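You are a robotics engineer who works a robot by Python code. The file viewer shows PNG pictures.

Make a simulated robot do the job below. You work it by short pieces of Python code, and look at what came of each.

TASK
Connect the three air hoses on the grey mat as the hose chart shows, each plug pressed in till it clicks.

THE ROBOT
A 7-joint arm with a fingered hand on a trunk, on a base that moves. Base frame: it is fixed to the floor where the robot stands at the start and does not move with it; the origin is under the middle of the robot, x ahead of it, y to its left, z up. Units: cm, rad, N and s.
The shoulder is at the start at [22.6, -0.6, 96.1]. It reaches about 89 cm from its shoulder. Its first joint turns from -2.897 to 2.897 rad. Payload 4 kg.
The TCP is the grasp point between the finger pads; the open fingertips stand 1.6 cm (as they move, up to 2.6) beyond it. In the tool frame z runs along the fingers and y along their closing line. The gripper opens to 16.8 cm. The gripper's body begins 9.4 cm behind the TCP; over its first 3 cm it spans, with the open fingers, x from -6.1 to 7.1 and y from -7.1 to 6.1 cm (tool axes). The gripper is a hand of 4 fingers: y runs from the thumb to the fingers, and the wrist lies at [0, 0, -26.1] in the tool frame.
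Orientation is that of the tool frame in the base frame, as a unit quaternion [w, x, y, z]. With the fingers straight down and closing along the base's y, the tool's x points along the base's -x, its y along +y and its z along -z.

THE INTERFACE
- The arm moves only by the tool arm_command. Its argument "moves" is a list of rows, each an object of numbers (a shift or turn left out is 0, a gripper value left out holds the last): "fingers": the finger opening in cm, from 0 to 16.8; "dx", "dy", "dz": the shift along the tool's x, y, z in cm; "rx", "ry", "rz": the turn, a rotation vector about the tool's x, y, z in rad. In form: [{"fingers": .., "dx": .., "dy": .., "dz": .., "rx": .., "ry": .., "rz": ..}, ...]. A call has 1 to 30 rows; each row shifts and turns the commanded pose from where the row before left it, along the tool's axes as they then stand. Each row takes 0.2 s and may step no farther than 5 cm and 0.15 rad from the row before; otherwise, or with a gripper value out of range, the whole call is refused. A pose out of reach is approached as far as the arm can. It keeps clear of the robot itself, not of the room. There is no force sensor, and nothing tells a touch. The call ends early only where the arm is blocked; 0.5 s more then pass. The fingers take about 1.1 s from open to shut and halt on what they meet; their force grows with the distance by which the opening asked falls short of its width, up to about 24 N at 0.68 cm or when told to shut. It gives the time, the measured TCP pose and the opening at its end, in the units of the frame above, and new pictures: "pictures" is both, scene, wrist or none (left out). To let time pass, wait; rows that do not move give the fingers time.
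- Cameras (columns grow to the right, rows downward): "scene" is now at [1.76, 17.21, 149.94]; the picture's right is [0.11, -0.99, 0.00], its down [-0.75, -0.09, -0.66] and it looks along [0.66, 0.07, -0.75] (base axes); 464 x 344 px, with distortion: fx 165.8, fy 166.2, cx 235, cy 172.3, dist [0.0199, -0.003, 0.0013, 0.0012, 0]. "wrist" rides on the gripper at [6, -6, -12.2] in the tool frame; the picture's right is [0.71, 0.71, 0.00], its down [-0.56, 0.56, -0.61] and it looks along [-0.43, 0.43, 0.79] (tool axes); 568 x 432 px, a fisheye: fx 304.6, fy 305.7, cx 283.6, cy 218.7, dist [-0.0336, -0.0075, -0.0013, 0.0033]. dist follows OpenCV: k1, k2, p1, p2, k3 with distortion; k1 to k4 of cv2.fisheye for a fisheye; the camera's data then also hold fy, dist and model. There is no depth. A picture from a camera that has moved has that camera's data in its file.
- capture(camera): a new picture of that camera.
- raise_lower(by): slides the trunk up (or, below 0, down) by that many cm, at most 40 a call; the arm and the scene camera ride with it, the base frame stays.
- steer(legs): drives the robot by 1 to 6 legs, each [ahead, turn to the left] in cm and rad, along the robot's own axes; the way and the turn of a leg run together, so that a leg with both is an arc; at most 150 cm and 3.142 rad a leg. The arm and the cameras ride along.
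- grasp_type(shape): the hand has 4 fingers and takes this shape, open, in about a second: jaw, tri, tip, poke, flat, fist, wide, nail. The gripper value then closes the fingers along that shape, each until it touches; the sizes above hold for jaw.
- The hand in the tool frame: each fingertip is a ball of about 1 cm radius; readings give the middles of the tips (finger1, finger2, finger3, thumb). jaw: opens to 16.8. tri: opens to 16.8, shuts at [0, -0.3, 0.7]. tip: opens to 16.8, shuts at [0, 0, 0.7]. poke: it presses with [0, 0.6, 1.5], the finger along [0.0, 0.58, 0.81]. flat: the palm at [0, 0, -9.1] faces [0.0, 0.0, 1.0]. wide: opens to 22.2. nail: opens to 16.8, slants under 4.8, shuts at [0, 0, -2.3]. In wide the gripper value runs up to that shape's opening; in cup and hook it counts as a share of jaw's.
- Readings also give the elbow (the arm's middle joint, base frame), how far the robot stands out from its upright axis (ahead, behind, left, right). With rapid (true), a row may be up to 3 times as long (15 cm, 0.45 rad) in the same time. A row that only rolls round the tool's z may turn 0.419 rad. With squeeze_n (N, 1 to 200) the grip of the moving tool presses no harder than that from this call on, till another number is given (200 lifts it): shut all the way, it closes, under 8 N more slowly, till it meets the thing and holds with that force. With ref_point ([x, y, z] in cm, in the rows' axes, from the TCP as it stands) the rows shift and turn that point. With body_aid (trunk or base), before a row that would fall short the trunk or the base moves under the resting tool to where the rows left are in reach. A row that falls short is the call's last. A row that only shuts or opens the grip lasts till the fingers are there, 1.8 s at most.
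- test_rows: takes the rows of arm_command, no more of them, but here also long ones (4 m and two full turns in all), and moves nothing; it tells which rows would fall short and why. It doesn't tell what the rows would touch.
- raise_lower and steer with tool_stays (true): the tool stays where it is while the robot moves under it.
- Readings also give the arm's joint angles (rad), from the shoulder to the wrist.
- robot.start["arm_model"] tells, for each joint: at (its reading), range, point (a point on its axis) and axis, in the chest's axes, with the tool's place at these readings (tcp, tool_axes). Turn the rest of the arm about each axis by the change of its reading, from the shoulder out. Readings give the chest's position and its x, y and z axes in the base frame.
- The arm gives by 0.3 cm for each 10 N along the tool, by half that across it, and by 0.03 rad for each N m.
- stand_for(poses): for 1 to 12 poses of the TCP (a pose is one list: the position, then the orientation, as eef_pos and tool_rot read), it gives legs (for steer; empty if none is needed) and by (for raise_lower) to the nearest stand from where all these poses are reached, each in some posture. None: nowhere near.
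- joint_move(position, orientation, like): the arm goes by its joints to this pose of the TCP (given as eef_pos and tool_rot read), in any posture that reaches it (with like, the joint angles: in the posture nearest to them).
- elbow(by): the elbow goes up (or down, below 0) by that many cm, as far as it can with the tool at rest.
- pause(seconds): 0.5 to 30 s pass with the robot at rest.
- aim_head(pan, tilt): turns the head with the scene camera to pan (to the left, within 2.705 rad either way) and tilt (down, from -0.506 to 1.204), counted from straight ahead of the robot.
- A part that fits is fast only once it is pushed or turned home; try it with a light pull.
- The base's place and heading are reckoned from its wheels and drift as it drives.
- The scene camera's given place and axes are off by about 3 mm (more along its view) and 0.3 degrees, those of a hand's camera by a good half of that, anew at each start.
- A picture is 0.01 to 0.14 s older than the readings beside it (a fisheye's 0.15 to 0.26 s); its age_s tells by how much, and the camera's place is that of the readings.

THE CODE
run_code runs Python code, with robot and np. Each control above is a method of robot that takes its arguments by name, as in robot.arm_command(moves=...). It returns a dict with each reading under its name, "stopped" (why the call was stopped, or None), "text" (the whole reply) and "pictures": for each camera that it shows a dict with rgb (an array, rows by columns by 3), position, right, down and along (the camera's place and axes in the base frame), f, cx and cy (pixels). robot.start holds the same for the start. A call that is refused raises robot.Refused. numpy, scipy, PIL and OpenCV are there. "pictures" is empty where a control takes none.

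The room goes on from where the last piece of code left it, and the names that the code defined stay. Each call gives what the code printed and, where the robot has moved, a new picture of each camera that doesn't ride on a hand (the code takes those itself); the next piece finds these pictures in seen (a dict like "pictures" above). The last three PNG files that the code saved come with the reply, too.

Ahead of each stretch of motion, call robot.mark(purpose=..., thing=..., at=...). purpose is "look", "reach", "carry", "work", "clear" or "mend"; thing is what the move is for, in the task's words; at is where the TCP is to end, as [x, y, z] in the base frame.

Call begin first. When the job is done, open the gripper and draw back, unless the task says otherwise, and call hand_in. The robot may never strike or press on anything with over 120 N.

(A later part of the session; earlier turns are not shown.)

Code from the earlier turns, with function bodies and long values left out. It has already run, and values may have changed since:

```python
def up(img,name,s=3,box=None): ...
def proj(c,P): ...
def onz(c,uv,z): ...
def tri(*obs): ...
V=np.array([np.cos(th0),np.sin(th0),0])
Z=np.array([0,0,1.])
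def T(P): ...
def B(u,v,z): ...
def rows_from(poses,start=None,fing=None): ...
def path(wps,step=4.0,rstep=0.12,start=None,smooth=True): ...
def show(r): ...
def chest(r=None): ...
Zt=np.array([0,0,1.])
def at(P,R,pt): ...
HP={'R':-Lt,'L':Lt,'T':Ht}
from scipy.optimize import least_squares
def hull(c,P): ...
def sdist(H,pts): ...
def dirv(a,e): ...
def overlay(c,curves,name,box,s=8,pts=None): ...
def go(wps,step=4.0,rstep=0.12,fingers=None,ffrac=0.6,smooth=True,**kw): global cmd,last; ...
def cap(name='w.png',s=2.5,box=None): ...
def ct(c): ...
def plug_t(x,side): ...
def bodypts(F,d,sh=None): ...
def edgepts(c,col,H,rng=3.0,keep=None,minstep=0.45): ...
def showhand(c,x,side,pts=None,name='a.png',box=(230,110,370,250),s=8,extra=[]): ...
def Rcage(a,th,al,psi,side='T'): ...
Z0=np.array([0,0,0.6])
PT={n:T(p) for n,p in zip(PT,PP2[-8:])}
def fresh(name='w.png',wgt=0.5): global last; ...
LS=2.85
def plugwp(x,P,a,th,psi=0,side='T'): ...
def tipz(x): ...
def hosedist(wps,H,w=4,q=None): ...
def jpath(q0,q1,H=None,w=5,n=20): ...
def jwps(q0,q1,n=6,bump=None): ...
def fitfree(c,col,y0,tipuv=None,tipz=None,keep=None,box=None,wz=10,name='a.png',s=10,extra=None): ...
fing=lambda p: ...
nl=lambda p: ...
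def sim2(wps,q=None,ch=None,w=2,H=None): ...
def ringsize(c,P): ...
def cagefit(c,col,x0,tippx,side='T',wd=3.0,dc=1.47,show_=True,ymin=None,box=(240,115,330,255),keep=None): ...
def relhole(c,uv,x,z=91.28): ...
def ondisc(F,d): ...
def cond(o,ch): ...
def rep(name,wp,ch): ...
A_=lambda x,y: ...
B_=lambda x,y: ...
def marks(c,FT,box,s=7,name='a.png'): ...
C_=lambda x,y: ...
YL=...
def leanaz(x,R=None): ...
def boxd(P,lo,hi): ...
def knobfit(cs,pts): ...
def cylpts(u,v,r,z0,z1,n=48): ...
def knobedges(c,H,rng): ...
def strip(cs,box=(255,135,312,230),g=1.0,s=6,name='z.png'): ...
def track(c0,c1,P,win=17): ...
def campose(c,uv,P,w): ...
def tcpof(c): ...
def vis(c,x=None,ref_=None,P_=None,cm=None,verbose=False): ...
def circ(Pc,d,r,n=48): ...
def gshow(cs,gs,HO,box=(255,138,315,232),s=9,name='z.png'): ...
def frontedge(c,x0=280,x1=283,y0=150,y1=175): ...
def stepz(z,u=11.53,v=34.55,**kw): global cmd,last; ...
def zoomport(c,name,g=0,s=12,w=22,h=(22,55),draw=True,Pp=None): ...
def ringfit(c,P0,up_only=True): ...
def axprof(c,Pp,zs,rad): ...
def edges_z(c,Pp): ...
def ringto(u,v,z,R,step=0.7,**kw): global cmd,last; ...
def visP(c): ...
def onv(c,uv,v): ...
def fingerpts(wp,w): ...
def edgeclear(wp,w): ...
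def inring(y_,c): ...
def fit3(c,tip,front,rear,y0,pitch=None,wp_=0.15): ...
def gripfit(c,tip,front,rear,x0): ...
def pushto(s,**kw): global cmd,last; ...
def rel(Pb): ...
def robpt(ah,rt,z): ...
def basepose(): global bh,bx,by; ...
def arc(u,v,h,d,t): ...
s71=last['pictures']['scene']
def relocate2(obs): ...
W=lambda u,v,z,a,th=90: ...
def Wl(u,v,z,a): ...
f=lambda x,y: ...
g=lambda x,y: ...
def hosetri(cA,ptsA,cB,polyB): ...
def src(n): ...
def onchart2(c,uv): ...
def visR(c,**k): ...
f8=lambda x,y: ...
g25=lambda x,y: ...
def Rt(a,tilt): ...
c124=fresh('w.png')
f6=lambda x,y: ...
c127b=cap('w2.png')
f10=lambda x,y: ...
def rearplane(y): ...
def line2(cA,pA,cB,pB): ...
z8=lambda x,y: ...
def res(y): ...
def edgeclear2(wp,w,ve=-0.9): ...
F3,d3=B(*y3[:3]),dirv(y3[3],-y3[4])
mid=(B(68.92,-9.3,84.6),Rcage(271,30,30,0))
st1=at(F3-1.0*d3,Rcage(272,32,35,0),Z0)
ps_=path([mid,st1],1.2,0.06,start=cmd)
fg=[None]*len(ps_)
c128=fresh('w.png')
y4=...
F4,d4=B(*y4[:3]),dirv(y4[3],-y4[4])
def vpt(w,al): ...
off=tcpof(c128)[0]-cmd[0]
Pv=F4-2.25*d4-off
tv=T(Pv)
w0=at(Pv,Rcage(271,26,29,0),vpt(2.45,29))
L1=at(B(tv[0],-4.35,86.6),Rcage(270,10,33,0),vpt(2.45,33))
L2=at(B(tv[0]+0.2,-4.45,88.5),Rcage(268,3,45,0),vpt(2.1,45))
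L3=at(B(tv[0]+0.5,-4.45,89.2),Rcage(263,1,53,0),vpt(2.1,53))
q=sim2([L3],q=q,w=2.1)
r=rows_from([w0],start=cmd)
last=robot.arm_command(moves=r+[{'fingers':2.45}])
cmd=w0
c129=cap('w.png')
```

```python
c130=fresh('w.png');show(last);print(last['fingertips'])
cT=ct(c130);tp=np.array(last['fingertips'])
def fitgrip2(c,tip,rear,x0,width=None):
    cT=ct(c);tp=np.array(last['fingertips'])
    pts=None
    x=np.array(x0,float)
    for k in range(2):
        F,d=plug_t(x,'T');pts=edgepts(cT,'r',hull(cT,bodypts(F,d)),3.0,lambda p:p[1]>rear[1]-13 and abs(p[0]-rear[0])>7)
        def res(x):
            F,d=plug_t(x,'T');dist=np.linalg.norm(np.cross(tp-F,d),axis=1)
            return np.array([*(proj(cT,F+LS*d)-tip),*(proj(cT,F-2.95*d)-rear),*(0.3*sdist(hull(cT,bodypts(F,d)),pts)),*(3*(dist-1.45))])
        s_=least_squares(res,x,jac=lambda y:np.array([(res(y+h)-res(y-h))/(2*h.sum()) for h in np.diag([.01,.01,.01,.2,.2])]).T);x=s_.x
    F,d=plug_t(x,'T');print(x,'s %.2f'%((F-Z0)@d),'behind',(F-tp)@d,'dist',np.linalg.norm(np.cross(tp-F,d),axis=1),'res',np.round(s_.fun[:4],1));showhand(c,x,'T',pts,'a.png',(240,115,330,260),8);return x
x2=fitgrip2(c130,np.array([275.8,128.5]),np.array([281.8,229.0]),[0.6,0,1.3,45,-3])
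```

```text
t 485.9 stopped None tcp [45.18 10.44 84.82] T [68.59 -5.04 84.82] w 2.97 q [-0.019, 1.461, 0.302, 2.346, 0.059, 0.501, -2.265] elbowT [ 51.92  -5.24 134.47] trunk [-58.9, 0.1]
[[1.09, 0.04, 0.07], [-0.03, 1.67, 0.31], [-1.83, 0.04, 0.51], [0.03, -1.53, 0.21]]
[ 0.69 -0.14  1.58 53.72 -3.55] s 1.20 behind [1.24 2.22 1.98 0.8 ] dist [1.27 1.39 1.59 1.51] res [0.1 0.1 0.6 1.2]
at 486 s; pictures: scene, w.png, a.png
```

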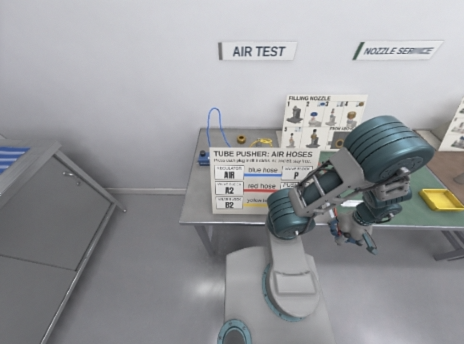

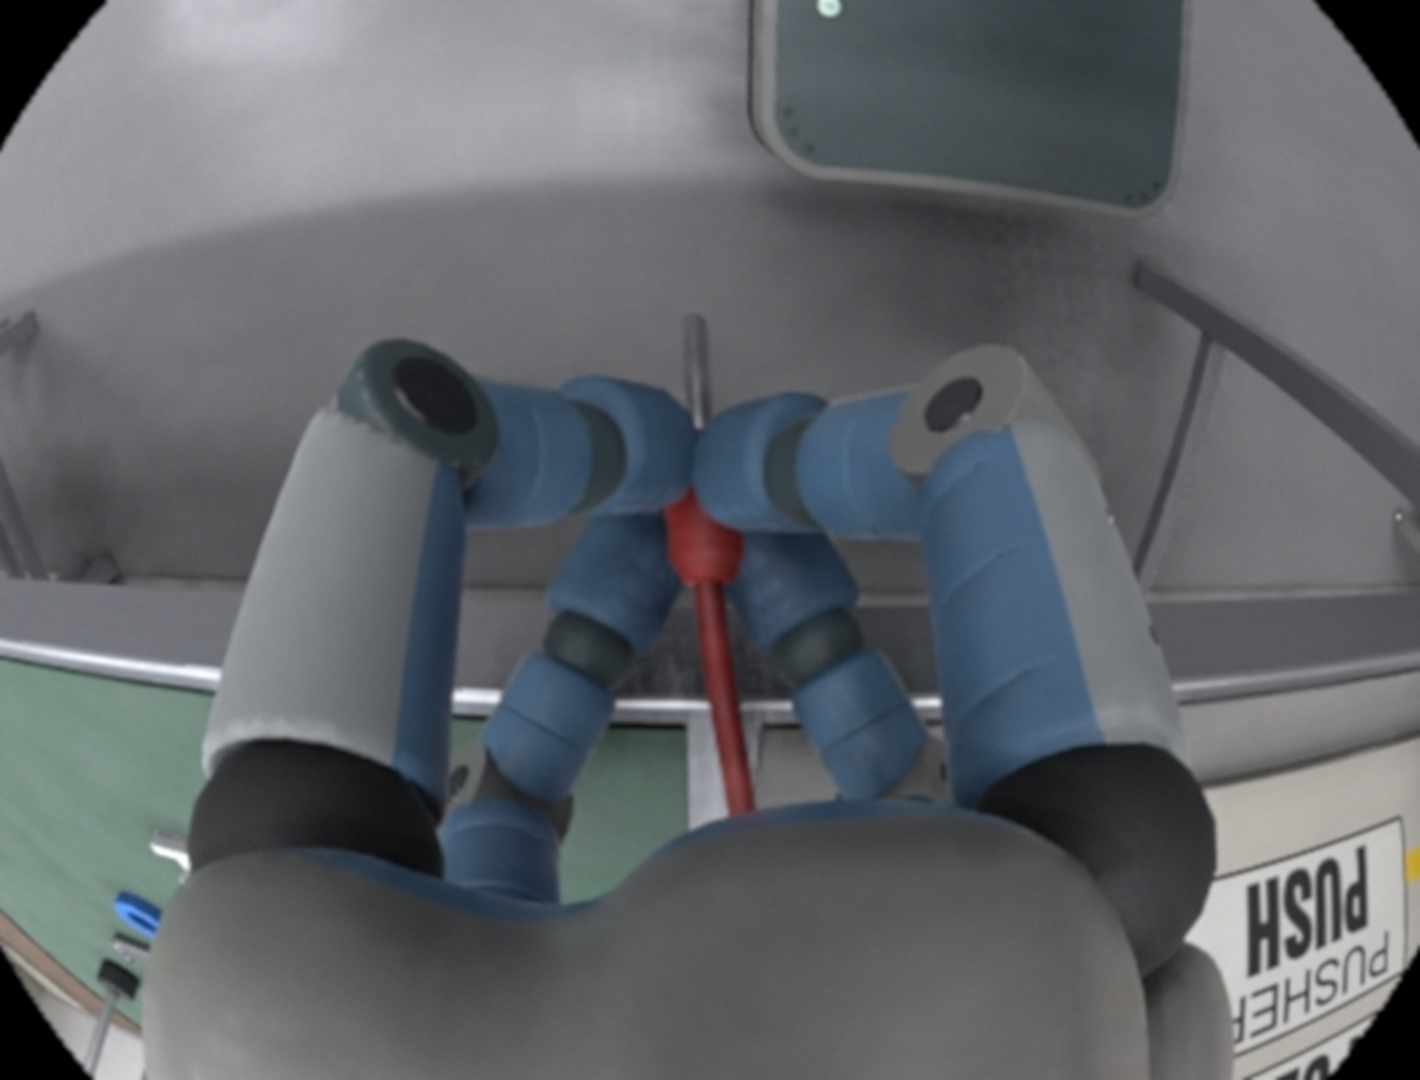

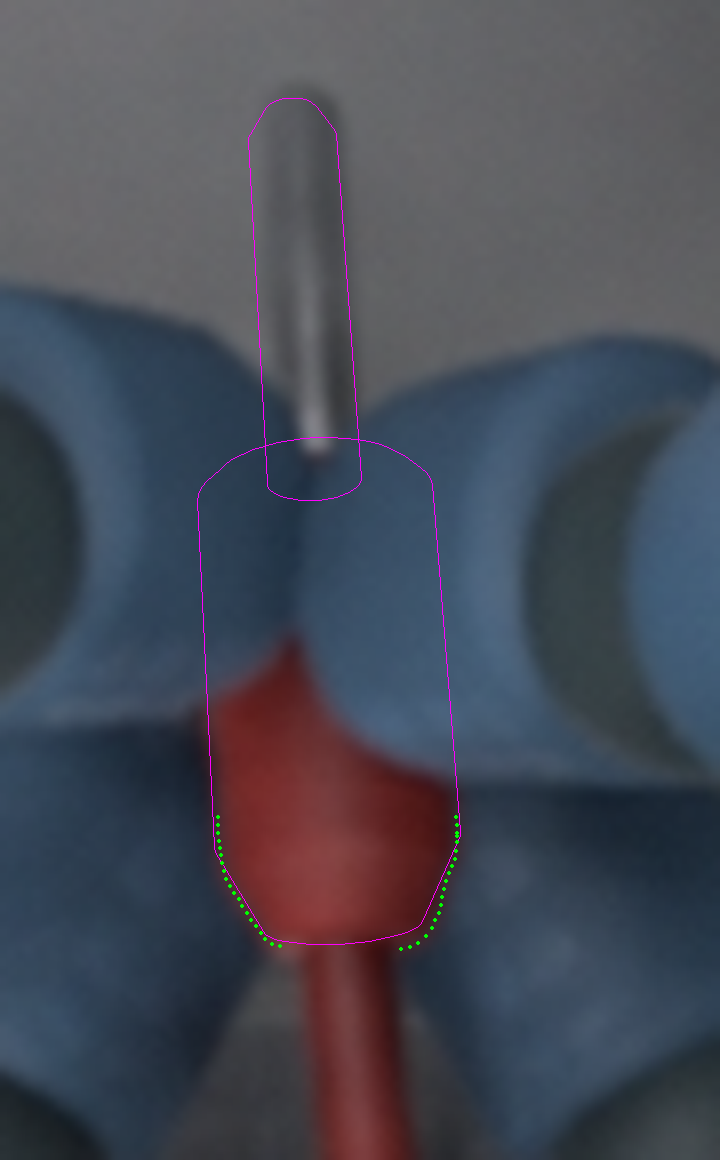

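```python
wp=(cmd[0]+1.6*Z+0.3*V*0,cmd[1])
robot.mark(purpose='carry',thing='second plug of the red hose to valve A2',at=[float(v) for v in B(31.2,37.1,99)])
last=robot.arm_command(moves=[{'fingers':0}]+rows_from(path([wp],0.6,0.05,start=cmd),start=cmd),squeeze_n=18);cmd=wp
c131=fresh('w.png');show(last);print(last['fingertips'])
strip([c130,c131],box=(245,115,320,245),s=8)
```

```text
t 488.4 stopped None tcp [45.32 10.38 86.48] T [68.7  -4.94 86.48] w 2.76 q [-0.019, 1.461, 0.246, 2.342, 0.061, 0.559, -2.269] elbowT [ 50.26  -5.74 135.21] trunk [-58.9, 0.1]
[[0.88, -0.06, 0.01], [-0.01, 1.65, 0.34], [-1.83, 0.04, 0.51], [0.07, -1.19, 0.09]]
at 488 s; pictures: scene, w.png, z.png
```

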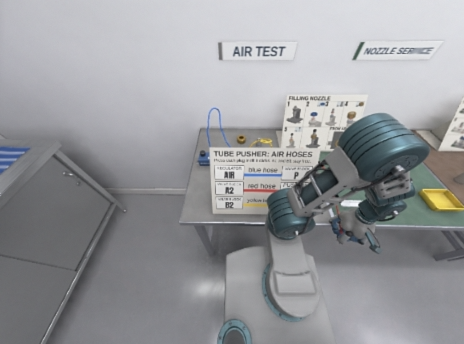

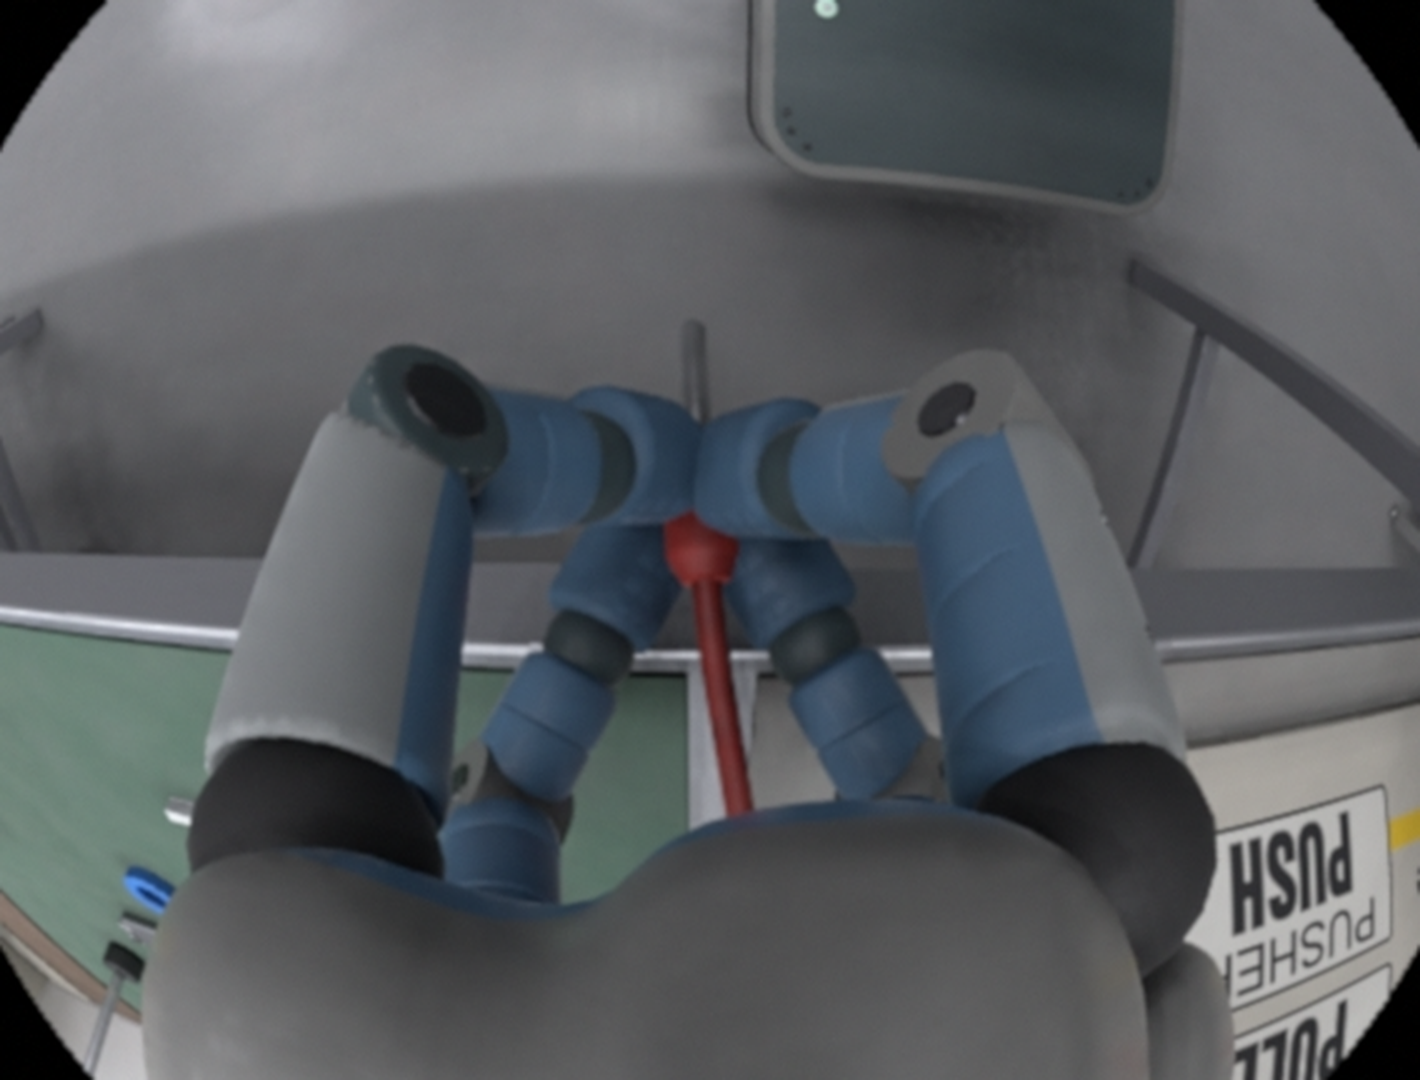

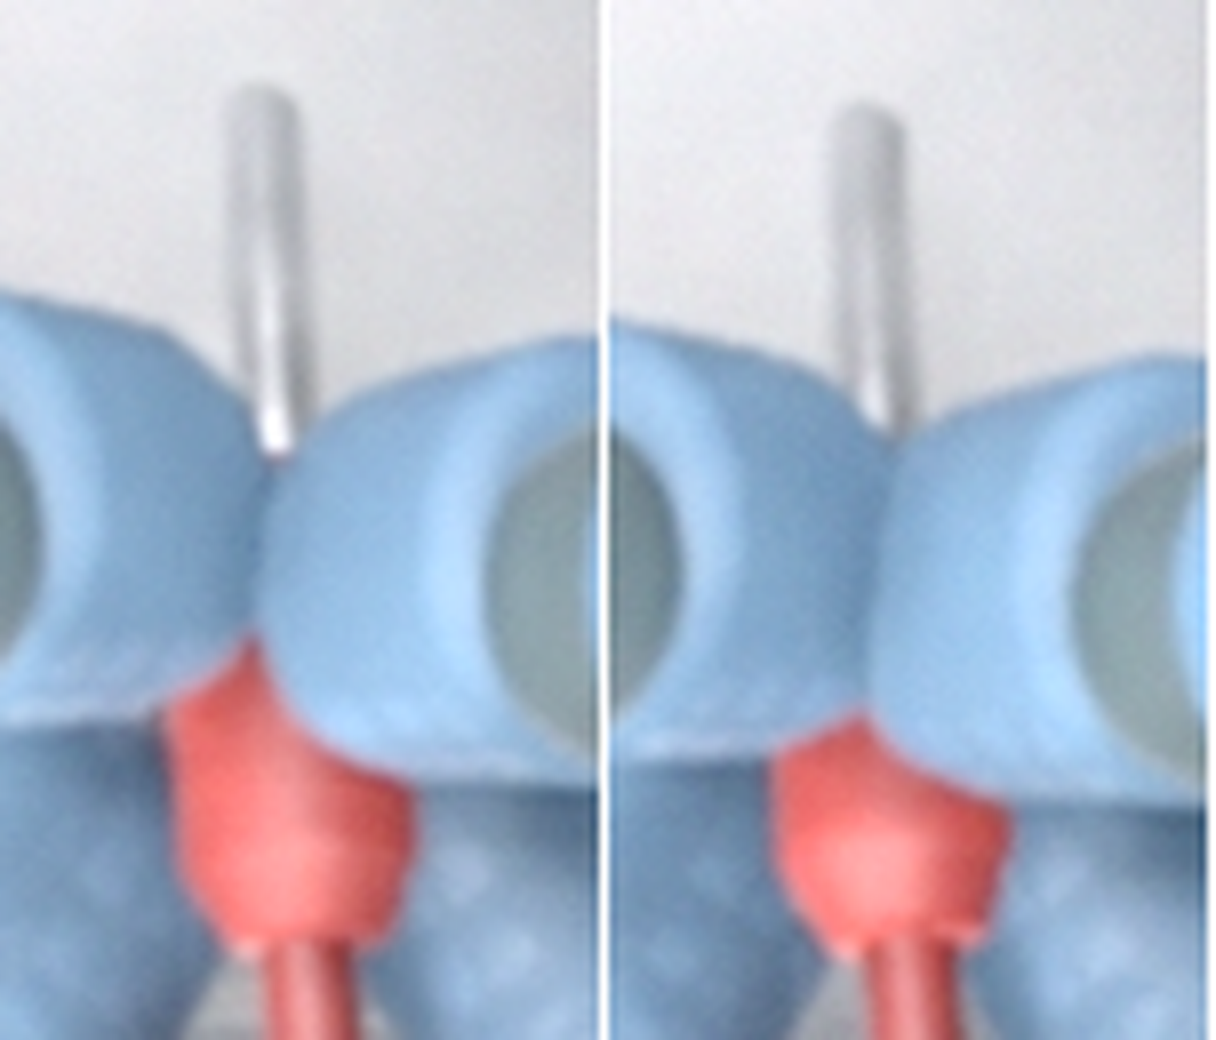

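```python
x2=fitgrip2(c131,np.array([277.0,129.6]),np.array([282.6,229.0]),x2)
BL=[(11.65,34.45,94.2),(11.3,35.5,100),(11.5,39,107),(14.5,42,112),(17,41,110),(19,38,104),(21.8,35.3,99),(22.35,34.5,94.2)]
overlay(s71,[proj(s71,np.array([B(*b) for b in BL])),proj(s71,np.array([B(*b) for b in YL]))],'s.png',(180,90,300,180),10)
def plugclear(wp,w=1.5):
    p,R=wp;S=[];rk=5.7
    S.append(('palm',p-13.5*R[:,2],4.8));S.append(('cam',p+R@np.array([6.4,-6.4,-13.2]),2.8))
    for d in np.array([[1,0,0],[0,1,0],[-1,0,0],[0,-1,0.]]):
        S.append(('palm',p+R@(3.6*d-12*Zt),2.6));K=p+R@(rk*d-4.5*Zt);tp=p+R@((w/2+.95)*d+0.4*Zt)
        for t in np.linspace(0,1,6): S.append(('prox',K+t*(p+R@(4.5*d-10*Zt)-K),1.35));S.append(('dist',K+t*(tp-K),1.1))
    out={}
    for nm,H,r in [(n,[(*PT[n][:2],91.3),(*PT[n][:2],93.8)],0.76) for n in ('P','B2','PUSH','AIR')]+[('blue',BL,.3),('yel',YL,.3)]:
        H=np.array([B(*h) for h in H]);H=np.concatenate([np.linspace(a,b,8) for a,b in zip(H[:-1],H[1:])])
        m=min((np.linalg.norm(H-c_,axis=1).min()-r_-r,n) for n,c_,r_ in S);out[nm]='%.1f %s'%m
    return out
for xx in (x2,np.array([0.45,-0.1,2.2,73,-3])):
    print('alpha',xx[3])
    for a in (0,15,170,180,190,200,270):
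        wp=plugwp(xx,B(31.22,37.14,88.43),a,90);print(a,plugclear(wp));rep(str(a),plugwp(xx,B(31.22,37.14,93),a,90),chest())
```

```text
[ 0.56 -0.14  1.74 53.88 -2.57] s 1.25 behind [1.36 2.21 2.05 1.11] dist [1.28 1.33 1.46 1.42] res [-0.2  0.1 -1.2  1.1]
alpha 53.88266785928443
0 {'P': '6.4 dist', 'B2': '1.6 dist', 'PUSH': '2.5 cam', 'AIR': '17.1 dist', 'blue': '6.9 dist', 'yel': '-0.2 prox'}
   0 n 4 [ 0.25 -0.05  0.77  1.29 -1.12  0.87 -1.51] marg 0.34 sv 4.3 (6.9, 'chart1', 'fore')
15 {'P': '6.7 dist', 'B2': '1.5 dist', 'PUSH': '2.7 prox', 'AIR': '17.2 dist', 'blue': '7.2 dist', 'yel': '-0.3 prox'}
   15 none
170 {'P': '-0.4 prox', 'B2': '1.3 dist', 'PUSH': '9.9 dist', 'AIR': '5.2 cam', 'blue': '-2.3 palm', 'yel': '0.0 prox'}
   170 none
180 {'P': '0.2 prox', 'B2': '1.3 dist', 'PUSH': '9.8 dist', 'AIR': '3.4 cam', 'blue': '-1.9 palm', 'yel': '-0.6 prox'}
   180 none
190 {'P': '1.3 prox', 'B2': '1.4 dist', 'PUSH': '9.6 dist', 'AIR': '2.6 cam', 'blue': '-1.6 palm', 'yel': '-0.7 prox'}
   190 none
200 {'P': '2.6 prox', 'B2': '1.3 dist', 'PUSH': '9.3 dist', 'AIR': '3.2 cam', 'blue': '-2.2 palm', 'yel': '-0.6 prox'}
   200 n 5 [-0.75  0.3   0.8   1.23  1.1   0.85  0.02] marg 0.37 sv 4.5 (3.2, 'chart1', 'J5')
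270 {'P': '3.7 prox', 'B2': '0.7 dist', 'PUSH': '7.2 prox', 'AIR': '13.5 prox', 'blue': '4.1 prox', 'yel': '-2.7 palm'}
   270 none
alpha 73.0
0 {'P': '5.4 dist', 'B2': '1.6 dist', 'PUSH': '6.2 prox', 'AIR': '15.4 prox', 'blue': '5.0 prox', 'yel': '1.0 palm'}
   0 n 5 [ 0.    0.07  0.59  1.38 -0.69  1.09 -1.61] marg 0.77 sv 5.1 (9.7, 'table', 'link1')
15 {'P': '5.9 dist', 'B2': '1.7 dist', 'PUSH': '5.0 prox', 'AIR': '16.3 prox', 'blue': '6.0 prox', 'yel': '1.0 prox'}
   15 n 3 [ 0.    0.09  0.75  1.13 -0.96  1.22 -1.61] marg 0.50 sv 1.9 (9.4, 'chart1', 'fore')
170 {'P': '1.5 prox', 'B2': '1.0 dist', 'PUSH': '9.1 dist', 'AIR': '10.2 cam', 'blue': '-0.2 cam', 'yel': '-1.2 prox'}
   170 n 3 [ 0.   -0.22  1.07  0.53 -1.25  1.86  2.61] marg 0.14 sv 4.6 (2.3, 'chart1', 'J4')
180 {'P': '1.8 prox', 'B2': '1.3 dist', 'PUSH': '9.2 dist', 'AIR': '9.1 cam', 'blue': '-2.1 cam', 'yel': '-0.9 prox'}
   180 n 1 [ 0.   -0.22  1.07  0.53 -1.43  1.87  2.62] marg 0.04 sv 4.7 (2.3, 'chart1', 'J4')
190 {'P': '2.6 prox', 'B2': '1.7 dist', 'PUSH': '8.8 dist', 'AIR': '8.5 cam', 'blue': '-1.7 cam', 'yel': '-0.5 prox'}
   190 n 4 [-0.5   0.17  0.7   1.21  0.82  1.16  0.35] marg 0.64 sv 3.4 (8.7, 'chart1', 'J5')
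200 {'P': '3.5 prox', 'B2': '1.4 dist', 'PUSH': '8.3 prox', 'AIR': '8.5 cam', 'blue': '0.1 cam', 'yel': '-0.2 prox'}
   200 n 5 [-0.5   0.19  0.61  1.35  0.67  1.08  0.32] marg 0.79 sv 5.2 (8.1, 'chart1', 'J5')
270 {'P': '3.4 prox', 'B2': '0.8 dist', 'PUSH': '7.7 prox', 'AIR': '13.2 prox', 'blue': '3.4 prox', 'yel': '-1.8 palm'}
   270 n 11 [-1.    1.1   0.53  1.45 -0.04  0.86 -0.67] marg 1.10 sv 10.2 (3.1, 'chart1', 'cam')
at 488 s; pictures: a.png, s.png
```

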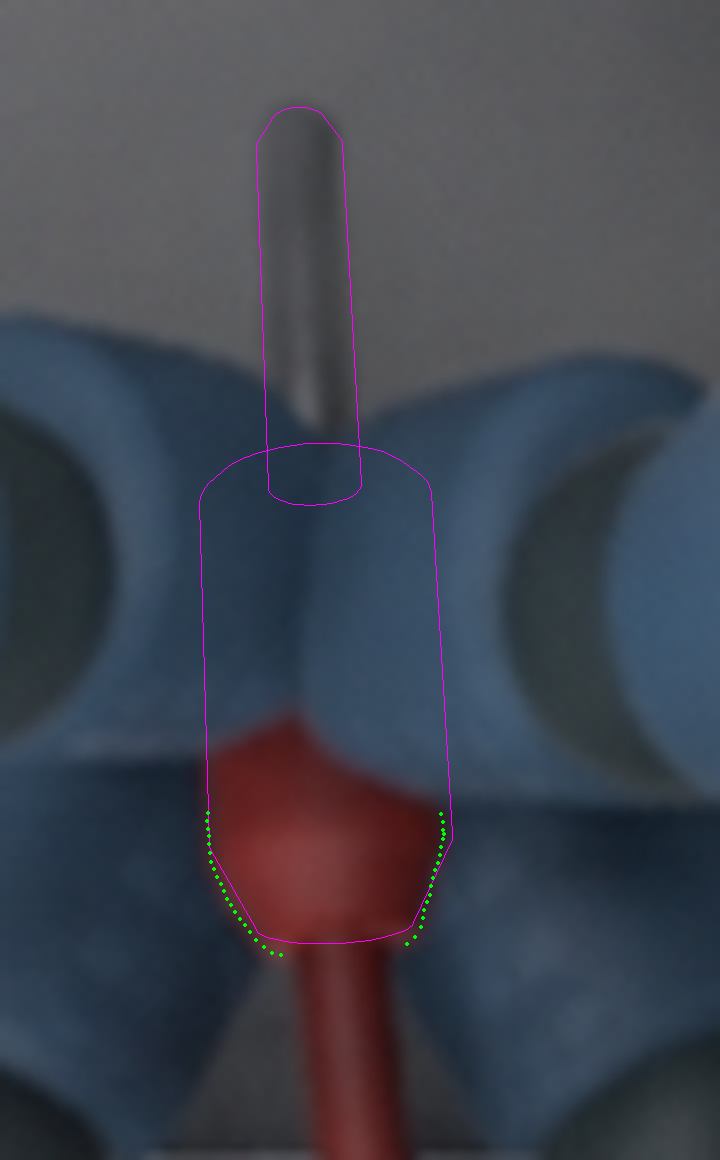

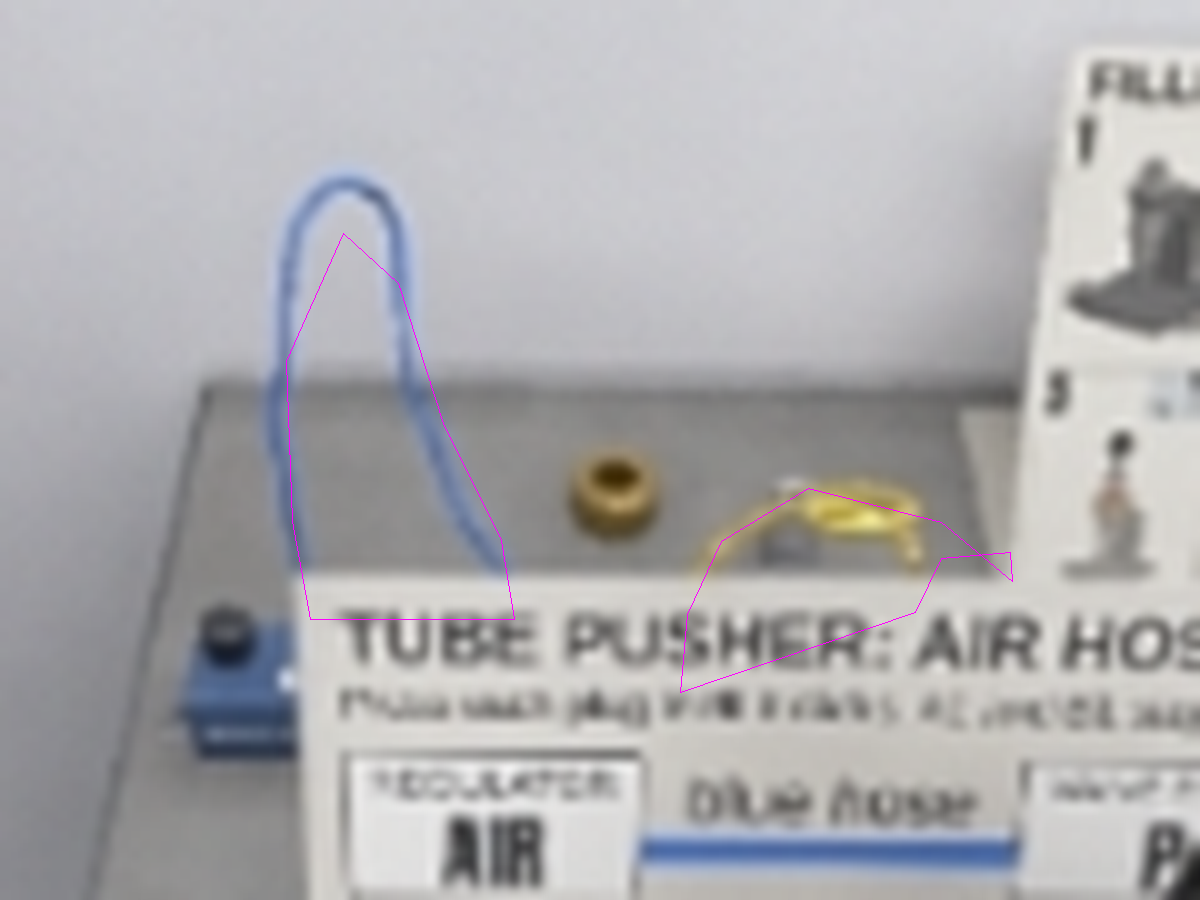

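```python
BL=[(11.65,34.45,94.2),(10.6,35.5,100),(10.5,39,107),(11.5,42,112),(14,43,113.5),(16.8,42,112),(17.8,39,106),(19.3,36.6,101),(21.3,35.2,97.6),(22.35,34.5,94.2)]
YL2=[(31.2,32.1,94),(31.4,32.1,98),(33,32,103),(36.5,31,107.5),(40,29,110),(42,26,110),(39,25,109),(37,28,109),(41,32,107),(43,33.5,101),(43.3,34.4,94)]
for a in (195,200,205,210,215,220):
    print(a,plugclear(plugwp(x2,B(31.22,37.14,88.43),a,90)));rep(str(a),plugwp(x2,B(31.22,37.14,93),a,90),chest())
routeA=[(B(69,-3,93),Rt(268,2)),(B(70,10,103),Rt(258,10)),(B(70,28,108),Rt(250,20))]
routeB=[(B(63,38,110),Rt(250,28)),(B(46,42,110),Rt(250,32))]
routeC=[(B(34,41.5,108),Rt(232,36)),plugwp(x2,B(31.22,37.14,95),207,90),plugwp(x2,B(31.22,37.14,87.2),205,90)]
q=sim2(routeA+routeB+routeC,H=[YL,YL2,BL],w=2)
```

```text
195 {'P': '1.9 prox', 'B2': '1.5 dist', 'PUSH': '9.4 dist', 'AIR': '2.7 cam', 'blue': '-0.8 palm', 'yel': '-0.6 prox'}
   195 n 3 [-0.5  -0.04  0.86  1.13  1.27  0.94  0.01] marg 0.19 sv 2.7 (4.2, 'chart1', 'J5')
200 {'P': '2.6 prox', 'B2': '1.3 dist', 'PUSH': '9.3 dist', 'AIR': '3.2 cam', 'blue': '-1.0 palm', 'yel': '-0.6 prox'}
   200 n 5 [-0.75  0.3   0.8   1.23  1.1   0.85  0.02] marg 0.37 sv 4.5 (3.2, 'chart1', 'J5')
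205 {'P': '2.0 prox', 'B2': '1.0 dist', 'PUSH': '9.1 dist', 'AIR': '4.0 cam', 'blue': '-0.8 palm', 'yel': '-0.6 prox'}
   205 n 5 [-0.75  0.31  0.71  1.38  0.98  0.78  0.06] marg 0.48 sv 5.9 (2.6, 'chart1', 'J5')
210 {'P': '1.3 prox', 'B2': '0.6 dist', 'PUSH': '9.0 dist', 'AIR': '4.9 cam', 'blue': '-0.4 palm', 'yel': '-0.6 prox'}
   210 n 6 [-0.5  -0.03  0.6   1.57  0.92  0.74  0.15] marg 0.54 sv 7.0 (2.5, 'chart1', 'J5')
215 {'P': '0.8 prox', 'B2': '0.3 dist', 'PUSH': '8.8 dist', 'AIR': '6.0 cam', 'blue': '-0.4 prox', 'yel': '-0.7 prox'}
   215 n 6 [-0.5  -0.02  0.54  1.67  0.85  0.67  0.14] marg 0.62 sv 7.9 (2.8, 'chart1', 'J5')
220 {'P': '0.3 prox', 'B2': '-0.0 dist', 'PUSH': '8.6 dist', 'AIR': '7.2 cam', 'blue': '-0.3 prox', 'yel': '-0.7 prox'}
   220 n 7 [-0.75  0.35  0.51  1.69  0.74  0.58  0.04] marg 0.72 sv 8.7 (3.1, 'chart1', 'J5')
[69. -3. 93.] q [-0.01  1.49  0.05  2.29 -0.05  0.79 -2.19] err 0.02 marg 0.23 sv 12.8 dq 0.06 [(1.9, 'table', 'dist'), (7.9, 'chart1', 'prox'), (22.1, 'hose', 'J3')]
[ 70.  10. 103.] q [-0.05  1.29  0.01  1.97 -0.3   1.05 -1.54] err 0.02 marg 0.29 sv 11.2 dq 0.08 [(6.9, 'table', 'dist'), (7.9, 'chart1', 'prox'), (19.4, 'washer', 'dist')]
[ 70.  28. 108.] q [-0.09  0.96  0.24  1.55 -0.33  1.02 -0.99] err 0.02 marg 0.61 sv 9.0 dq 0.07 [(5.3, 'chart1', 'prox'), (9.8, 'table', 'link1'), (17.8, 'pusher', 'dist')]
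[ 63.  38. 110.] q [-0.22  0.82  0.3   1.44 -0.19  0.91 -0.85] err 0.01 marg 0.99 sv 9.1 dq 0.02 [(3.4, 'chart1', 'cam'), (9.8, 'table', 'link1'), (12.4, 'chart2', 'dist')]
[ 46.  42. 110.] q [-0.53  0.73  0.27  1.52  0.12  0.8  -0.74] err 0.01 marg 1.04 sv 9.0 dq 0.04 [(3.3, 'hose', 'cam'), (4.4, 'chart1', 'cam'), (10.0, 'chart2', 'dist')]
[ 34.   41.5 108. ] q [-0.79  0.56  0.44  1.4   0.68  0.75 -0.5 ] err 0.00 marg 0.79 sv 6.8 dq 0.08 [(2.5, 'hose', 'prox'), (6.4, 'chart1', 'cam'), (10.7, 'chart2', 'dist')]
[30.7 37.  99.6] q [-0.89  0.49  0.71  1.3   1.    0.79 -0.06] err 0.01 marg 0.47 sv 5.6 dq 0.05 [(0.5, 'hose', 'prox'), (3.9, 'chart1', 'J5'), (6.1, 'valve', 'dist')]
[30.7 37.  91.8] q [-0.92  0.55  0.84  1.35  0.86  0.68  0.15] err 0.02 marg 0.49 sv 5.8 dq 0.06 [(-1.5, 'hose', 'palm'), (-1.1, 'valve', 'dist'), (-1.0, 'chart1', 'J5')]
at 488 s; pictures: none, as the robot has not moved
```

```python
tipP=(65.0,5.0)
wps=[plugwp(x2,B(68.2,-4.0,88.3),268,62),plugwp(x2,B(65.6,3.6,88.3),262,84),plugwp(x2,B(*tipP,87.2),262,87)]
q=sim2(wps+[plugwp(x2,B(*tipP,86.2),262,87)],w=2)
x72=np.array([0.35,-0.1,2.0,74,-2.5]);q=sim2([plugwp(x72,B(*tipP,86.2),262,90)],q=q,w=2)
tipP=(71.0,3.2)
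wps=[plugwp(x2,B(69.2,-4.5,88.3),268,62),plugwp(x2,B(70.7,2.2,88.3),262,84),plugwp(x2,B(*tipP,87.2),262,87)]
q=sim2(wps+[plugwp(x2,B(*tipP,86.2),262,87)],w=2);q=sim2([plugwp(x72,B(*tipP,86.2),262,90)],q=q,w=2)
print(tipz(x2))
```

```text
[68.2 -2.3 92.6] q [ 0.02  1.58  0.03  2.36 -0.2   0.75 -2.13] err 0.00 marg 0.21 sv 12.7 dq 0.07 [(1.8, 'table', 'dist'), (7.8, 'chart1', 'prox'), (22.9, 'washer', 'prox')]
[65.5  3.5 92.9] q [ 0.02  1.87  0.03  2.55 -0.63  0.56 -2.11] err 0.02 marg 0.01 sv 11.0 dq 0.08 [(4.9, 'table', 'dist'), (5.6, 'chart1', 'prox'), (18.6, 'washer', 'dist')]
[64.9  4.7 91.8] q [-0.05  1.94  0.12  2.55 -0.66  0.48 -2.14] err 0.00 marg 0.02 sv 11.0 dq 0.09 [(3.7, 'table', 'dist'), (4.1, 'chart1', 'prox'), (17.2, 'washer', 'dist')]
[64.9  4.7 90.8] q [-0.05  1.94  0.16  2.56 -0.64  0.45 -2.17] err 0.00 marg 0.01 sv 10.9 dq 0.04 [(2.7, 'table', 'dist'), (3.7, 'chart1', 'prox'), (16.9, 'washer', 'dist')]
[64.9  4.8 91.1] q [-0.15  1.64  0.07  2.41 -0.33  0.56 -1.78] err 0.00 marg 0.02 sv 11.0 dq 0.07 [(2.8, 'table', 'dist'), (3.1, 'chart1', 'prox'), (16.1, 'washer', 'dist')]
[69.2 -2.8 92.6] q [ 0.04  1.57  0.05  2.33 -0.2   0.76 -2.15] err 0.00 marg 0.22 sv 12.8 dq 0.07 [(1.9, 'table', 'dist'), (8.0, 'chart1', 'prox'), (23.1, 'washer', 'prox')]
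[70.6  2.1 92.9] q [ 0.17  1.74  0.12  2.44 -0.64  0.59 -2.1 ] err 0.02 marg 0.13 sv 12.0 dq 0.07 [(5.0, 'table', 'dist'), (10.0, 'chart1', 'prox'), (20.2, 'washer', 'dist')]
[70.9  2.9 91.8] q [ 0.18  1.74  0.19  2.45 -0.67  0.53 -2.15] err 0.00 marg 0.11 sv 11.9 dq 0.07 [(3.7, 'table', 'dist'), (9.7, 'chart1', 'prox'), (19.3, 'washer', 'dist')]
[70.9  2.9 90.8] q [ 0.18  1.74  0.22  2.46 -0.65  0.49 -2.18] err 0.00 marg 0.11 sv 11.9 dq 0.04 [(2.7, 'table', 'dist'), (9.4, 'chart1', 'prox'), (18.9, 'washer', 'dist')]
[70.9  3.  91.1] q [ 0.06  1.5   0.14  2.33 -0.34  0.6  -1.84] err 0.00 marg 0.11 sv 11.9 dq 0.06 [(2.8, 'table', 'dist'), (9.3, 'chart1', 'prox'), (18.2, 'washer', 'prox')]
[69.   -7.39 82.57]
at 488 s; pictures: none, as the robot has not moved
```

```python
tipP=(72.0,16.0)
wps=[plugwp(x2,B(69.3,-4.5,88.6),268,58),plugwp(x2,B(71,7,90.0),264,76),plugwp(x2,B(71.9,15,88.8),262,86),plugwp(x2,B(*tipP,87.2),262,87)]
q=sim2(wps+[plugwp(x2,B(*tipP,86.2),262,87)],w=2);q=sim2([plugwp(x72,B(*tipP,86.2),262,90)],q=q,w=2)
robot.mark(purpose='mend',thing='second plug of the red hose: straighten it in the grip against the mat',at=[float(v) for v in plugwp(x2,B(*tipP,86.3),262,87)[0]])
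go(wps,step=2.5,rstep=0.09)
c132=fresh('w.png');s78=robot.capture(camera='scene')['pictures']['scene'];up(s78['rgb'],'s.png',6,(250,80,420,250))
strip([c131,c132],box=(245,115,320,245),s=8)
```

```text
[69.3 -2.5 92.8] q [ 0.01  1.51  0.06  2.29 -0.1   0.78 -2.11] err 0.00 marg 0.23 sv 12.8 dq 0.06 [(1.9, 'table', 'dist'), (7.9, 'chart1', 'prox'), (22.8, 'washer', 'prox')]
[71.   7.6 94.6] q [ 0.04  1.5   0.11  2.26 -0.49  0.65 -1.81] err 0.02 marg 0.28 sv 12.5 dq 0.07 [(6.4, 'table', 'dist'), (8.4, 'chart1', 'prox'), (15.9, 'washer', 'dist')]
[71.8 14.8 93.4] q [ 0.02  1.43  0.24  2.25 -0.59  0.41 -1.7 ] err 0.02 marg 0.30 sv 12.2 dq 0.06 [(5.3, 'table', 'dist'), (7.3, 'chart1', 'prox'), (10.6, 'washer', 'dist')]
[71.9 15.7 91.8] q [ 0.01  1.42  0.3   2.25 -0.59  0.34 -1.72] err 0.00 marg 0.31 sv 12.2 dq 0.07 [(3.7, 'table', 'dist'), (7.6, 'chart1', 'prox'), (9.0, 'washer', 'dist')]
[71.9 15.7 90.8] q [ 0.01  1.42  0.33  2.25 -0.58  0.31 -1.74] err 0.00 marg 0.31 sv 12.1 dq 0.03 [(2.7, 'table', 'dist'), (7.7, 'chart1', 'prox'), (8.4, 'washer', 'dist')]
[71.9 15.8 91.1] q [-0.04  1.2   0.33  2.05 -0.29  0.59 -1.46] err 0.00 marg 0.32 sv 12.2 dq 0.05 [(2.8, 'table', 'dist'), (7.7, 'chart1', 'prox'), (8.0, 'washer', 'dist')]
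t 491.4 stopped None tcp [65.45 16.04 91.85] T [71.89 15.73 91.85] w 2.76 q [0.031, 1.393, 0.298, 2.257, -0.59, 0.342, -1.717] elbowT [ 52.76  -5.26 134.62] trunk [-58.9, 0.1]
  errT [0.02 0.03 0.04] [0. 1. 5.] tips [[0.88, -0.06, 0.01], [-0.01, 1.65, 0.34], [-1.83, 0.04, 0.51], [0.07, -1.19, 0.09]]
at 492 s; pictures: scene, w.png, s.png, z.png
```

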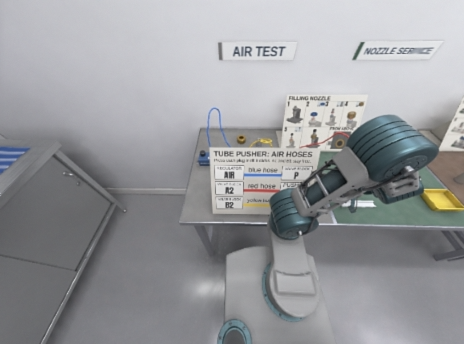

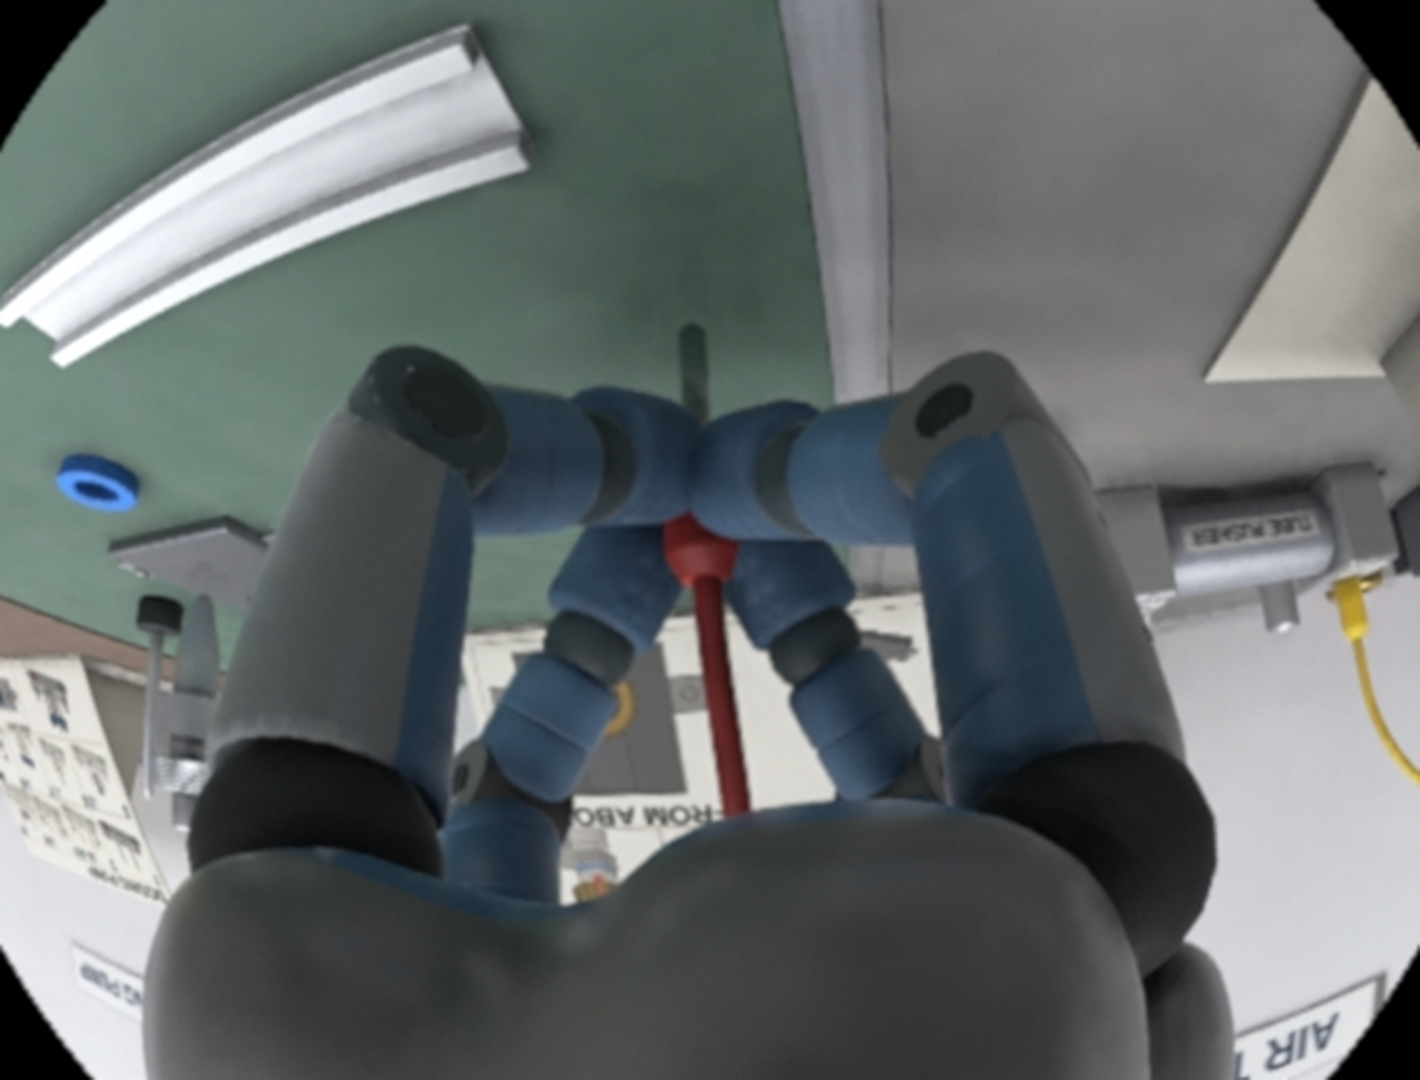

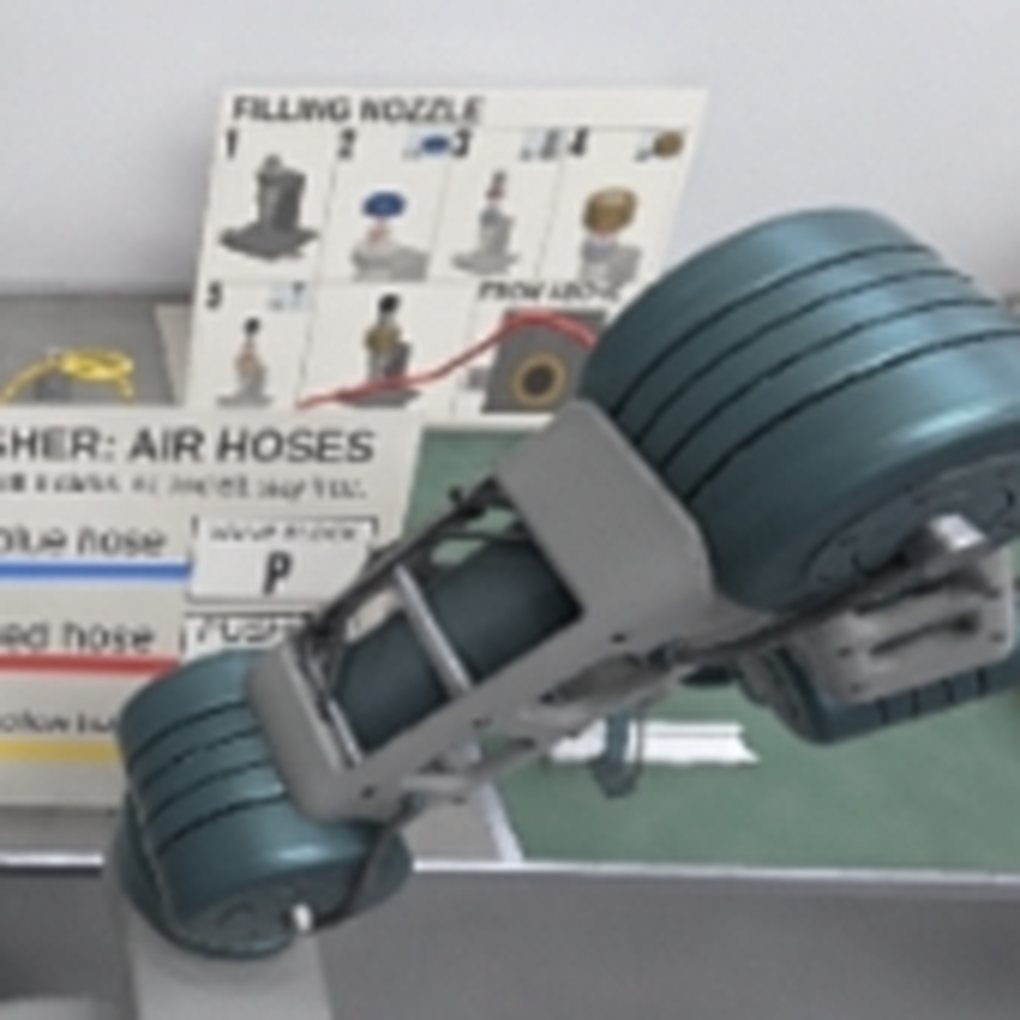

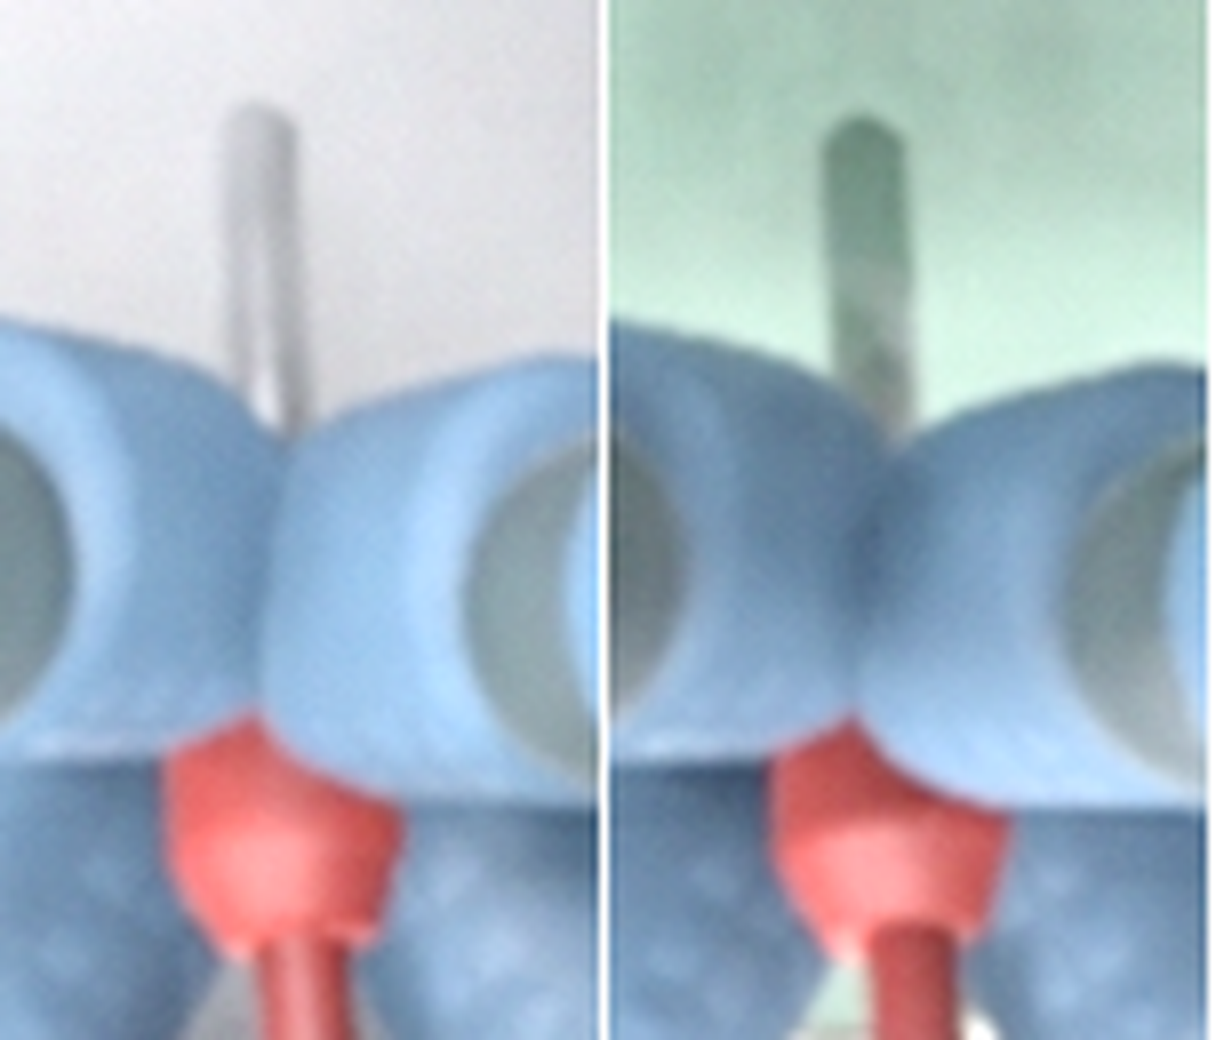

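```python
cs=[c132]+[robot.capture(camera='wrist')['pictures']['wrist'] for k in range(5)]
av=np.mean([c['rgb'].astype(float) for c in cs],0);c132m=dict(c132);c132m['rgb']=np.clip(av*1.3,0,255).astype(np.uint8)
up(c132m['rgb'],'z.png',20,(518,212,566,266))
PU=B(43.3,34.41,91.28);print(proj(c132,PU))
x2=fitgrip2(c132,np.array([276.7,130.8]),np.array([282.6,227.5]),x2)
```

```text
[536.83 231.31]
[ 0.55 -0.15  1.77 56.52 -2.7 ] s 1.29 behind [1.44 2.2  2.03 1.18] dist [1.26 1.37 1.49 1.4 ] res [-0.3  0.2 -1.5  1.6]
at 492 s; pictures: z.png, a.png
```

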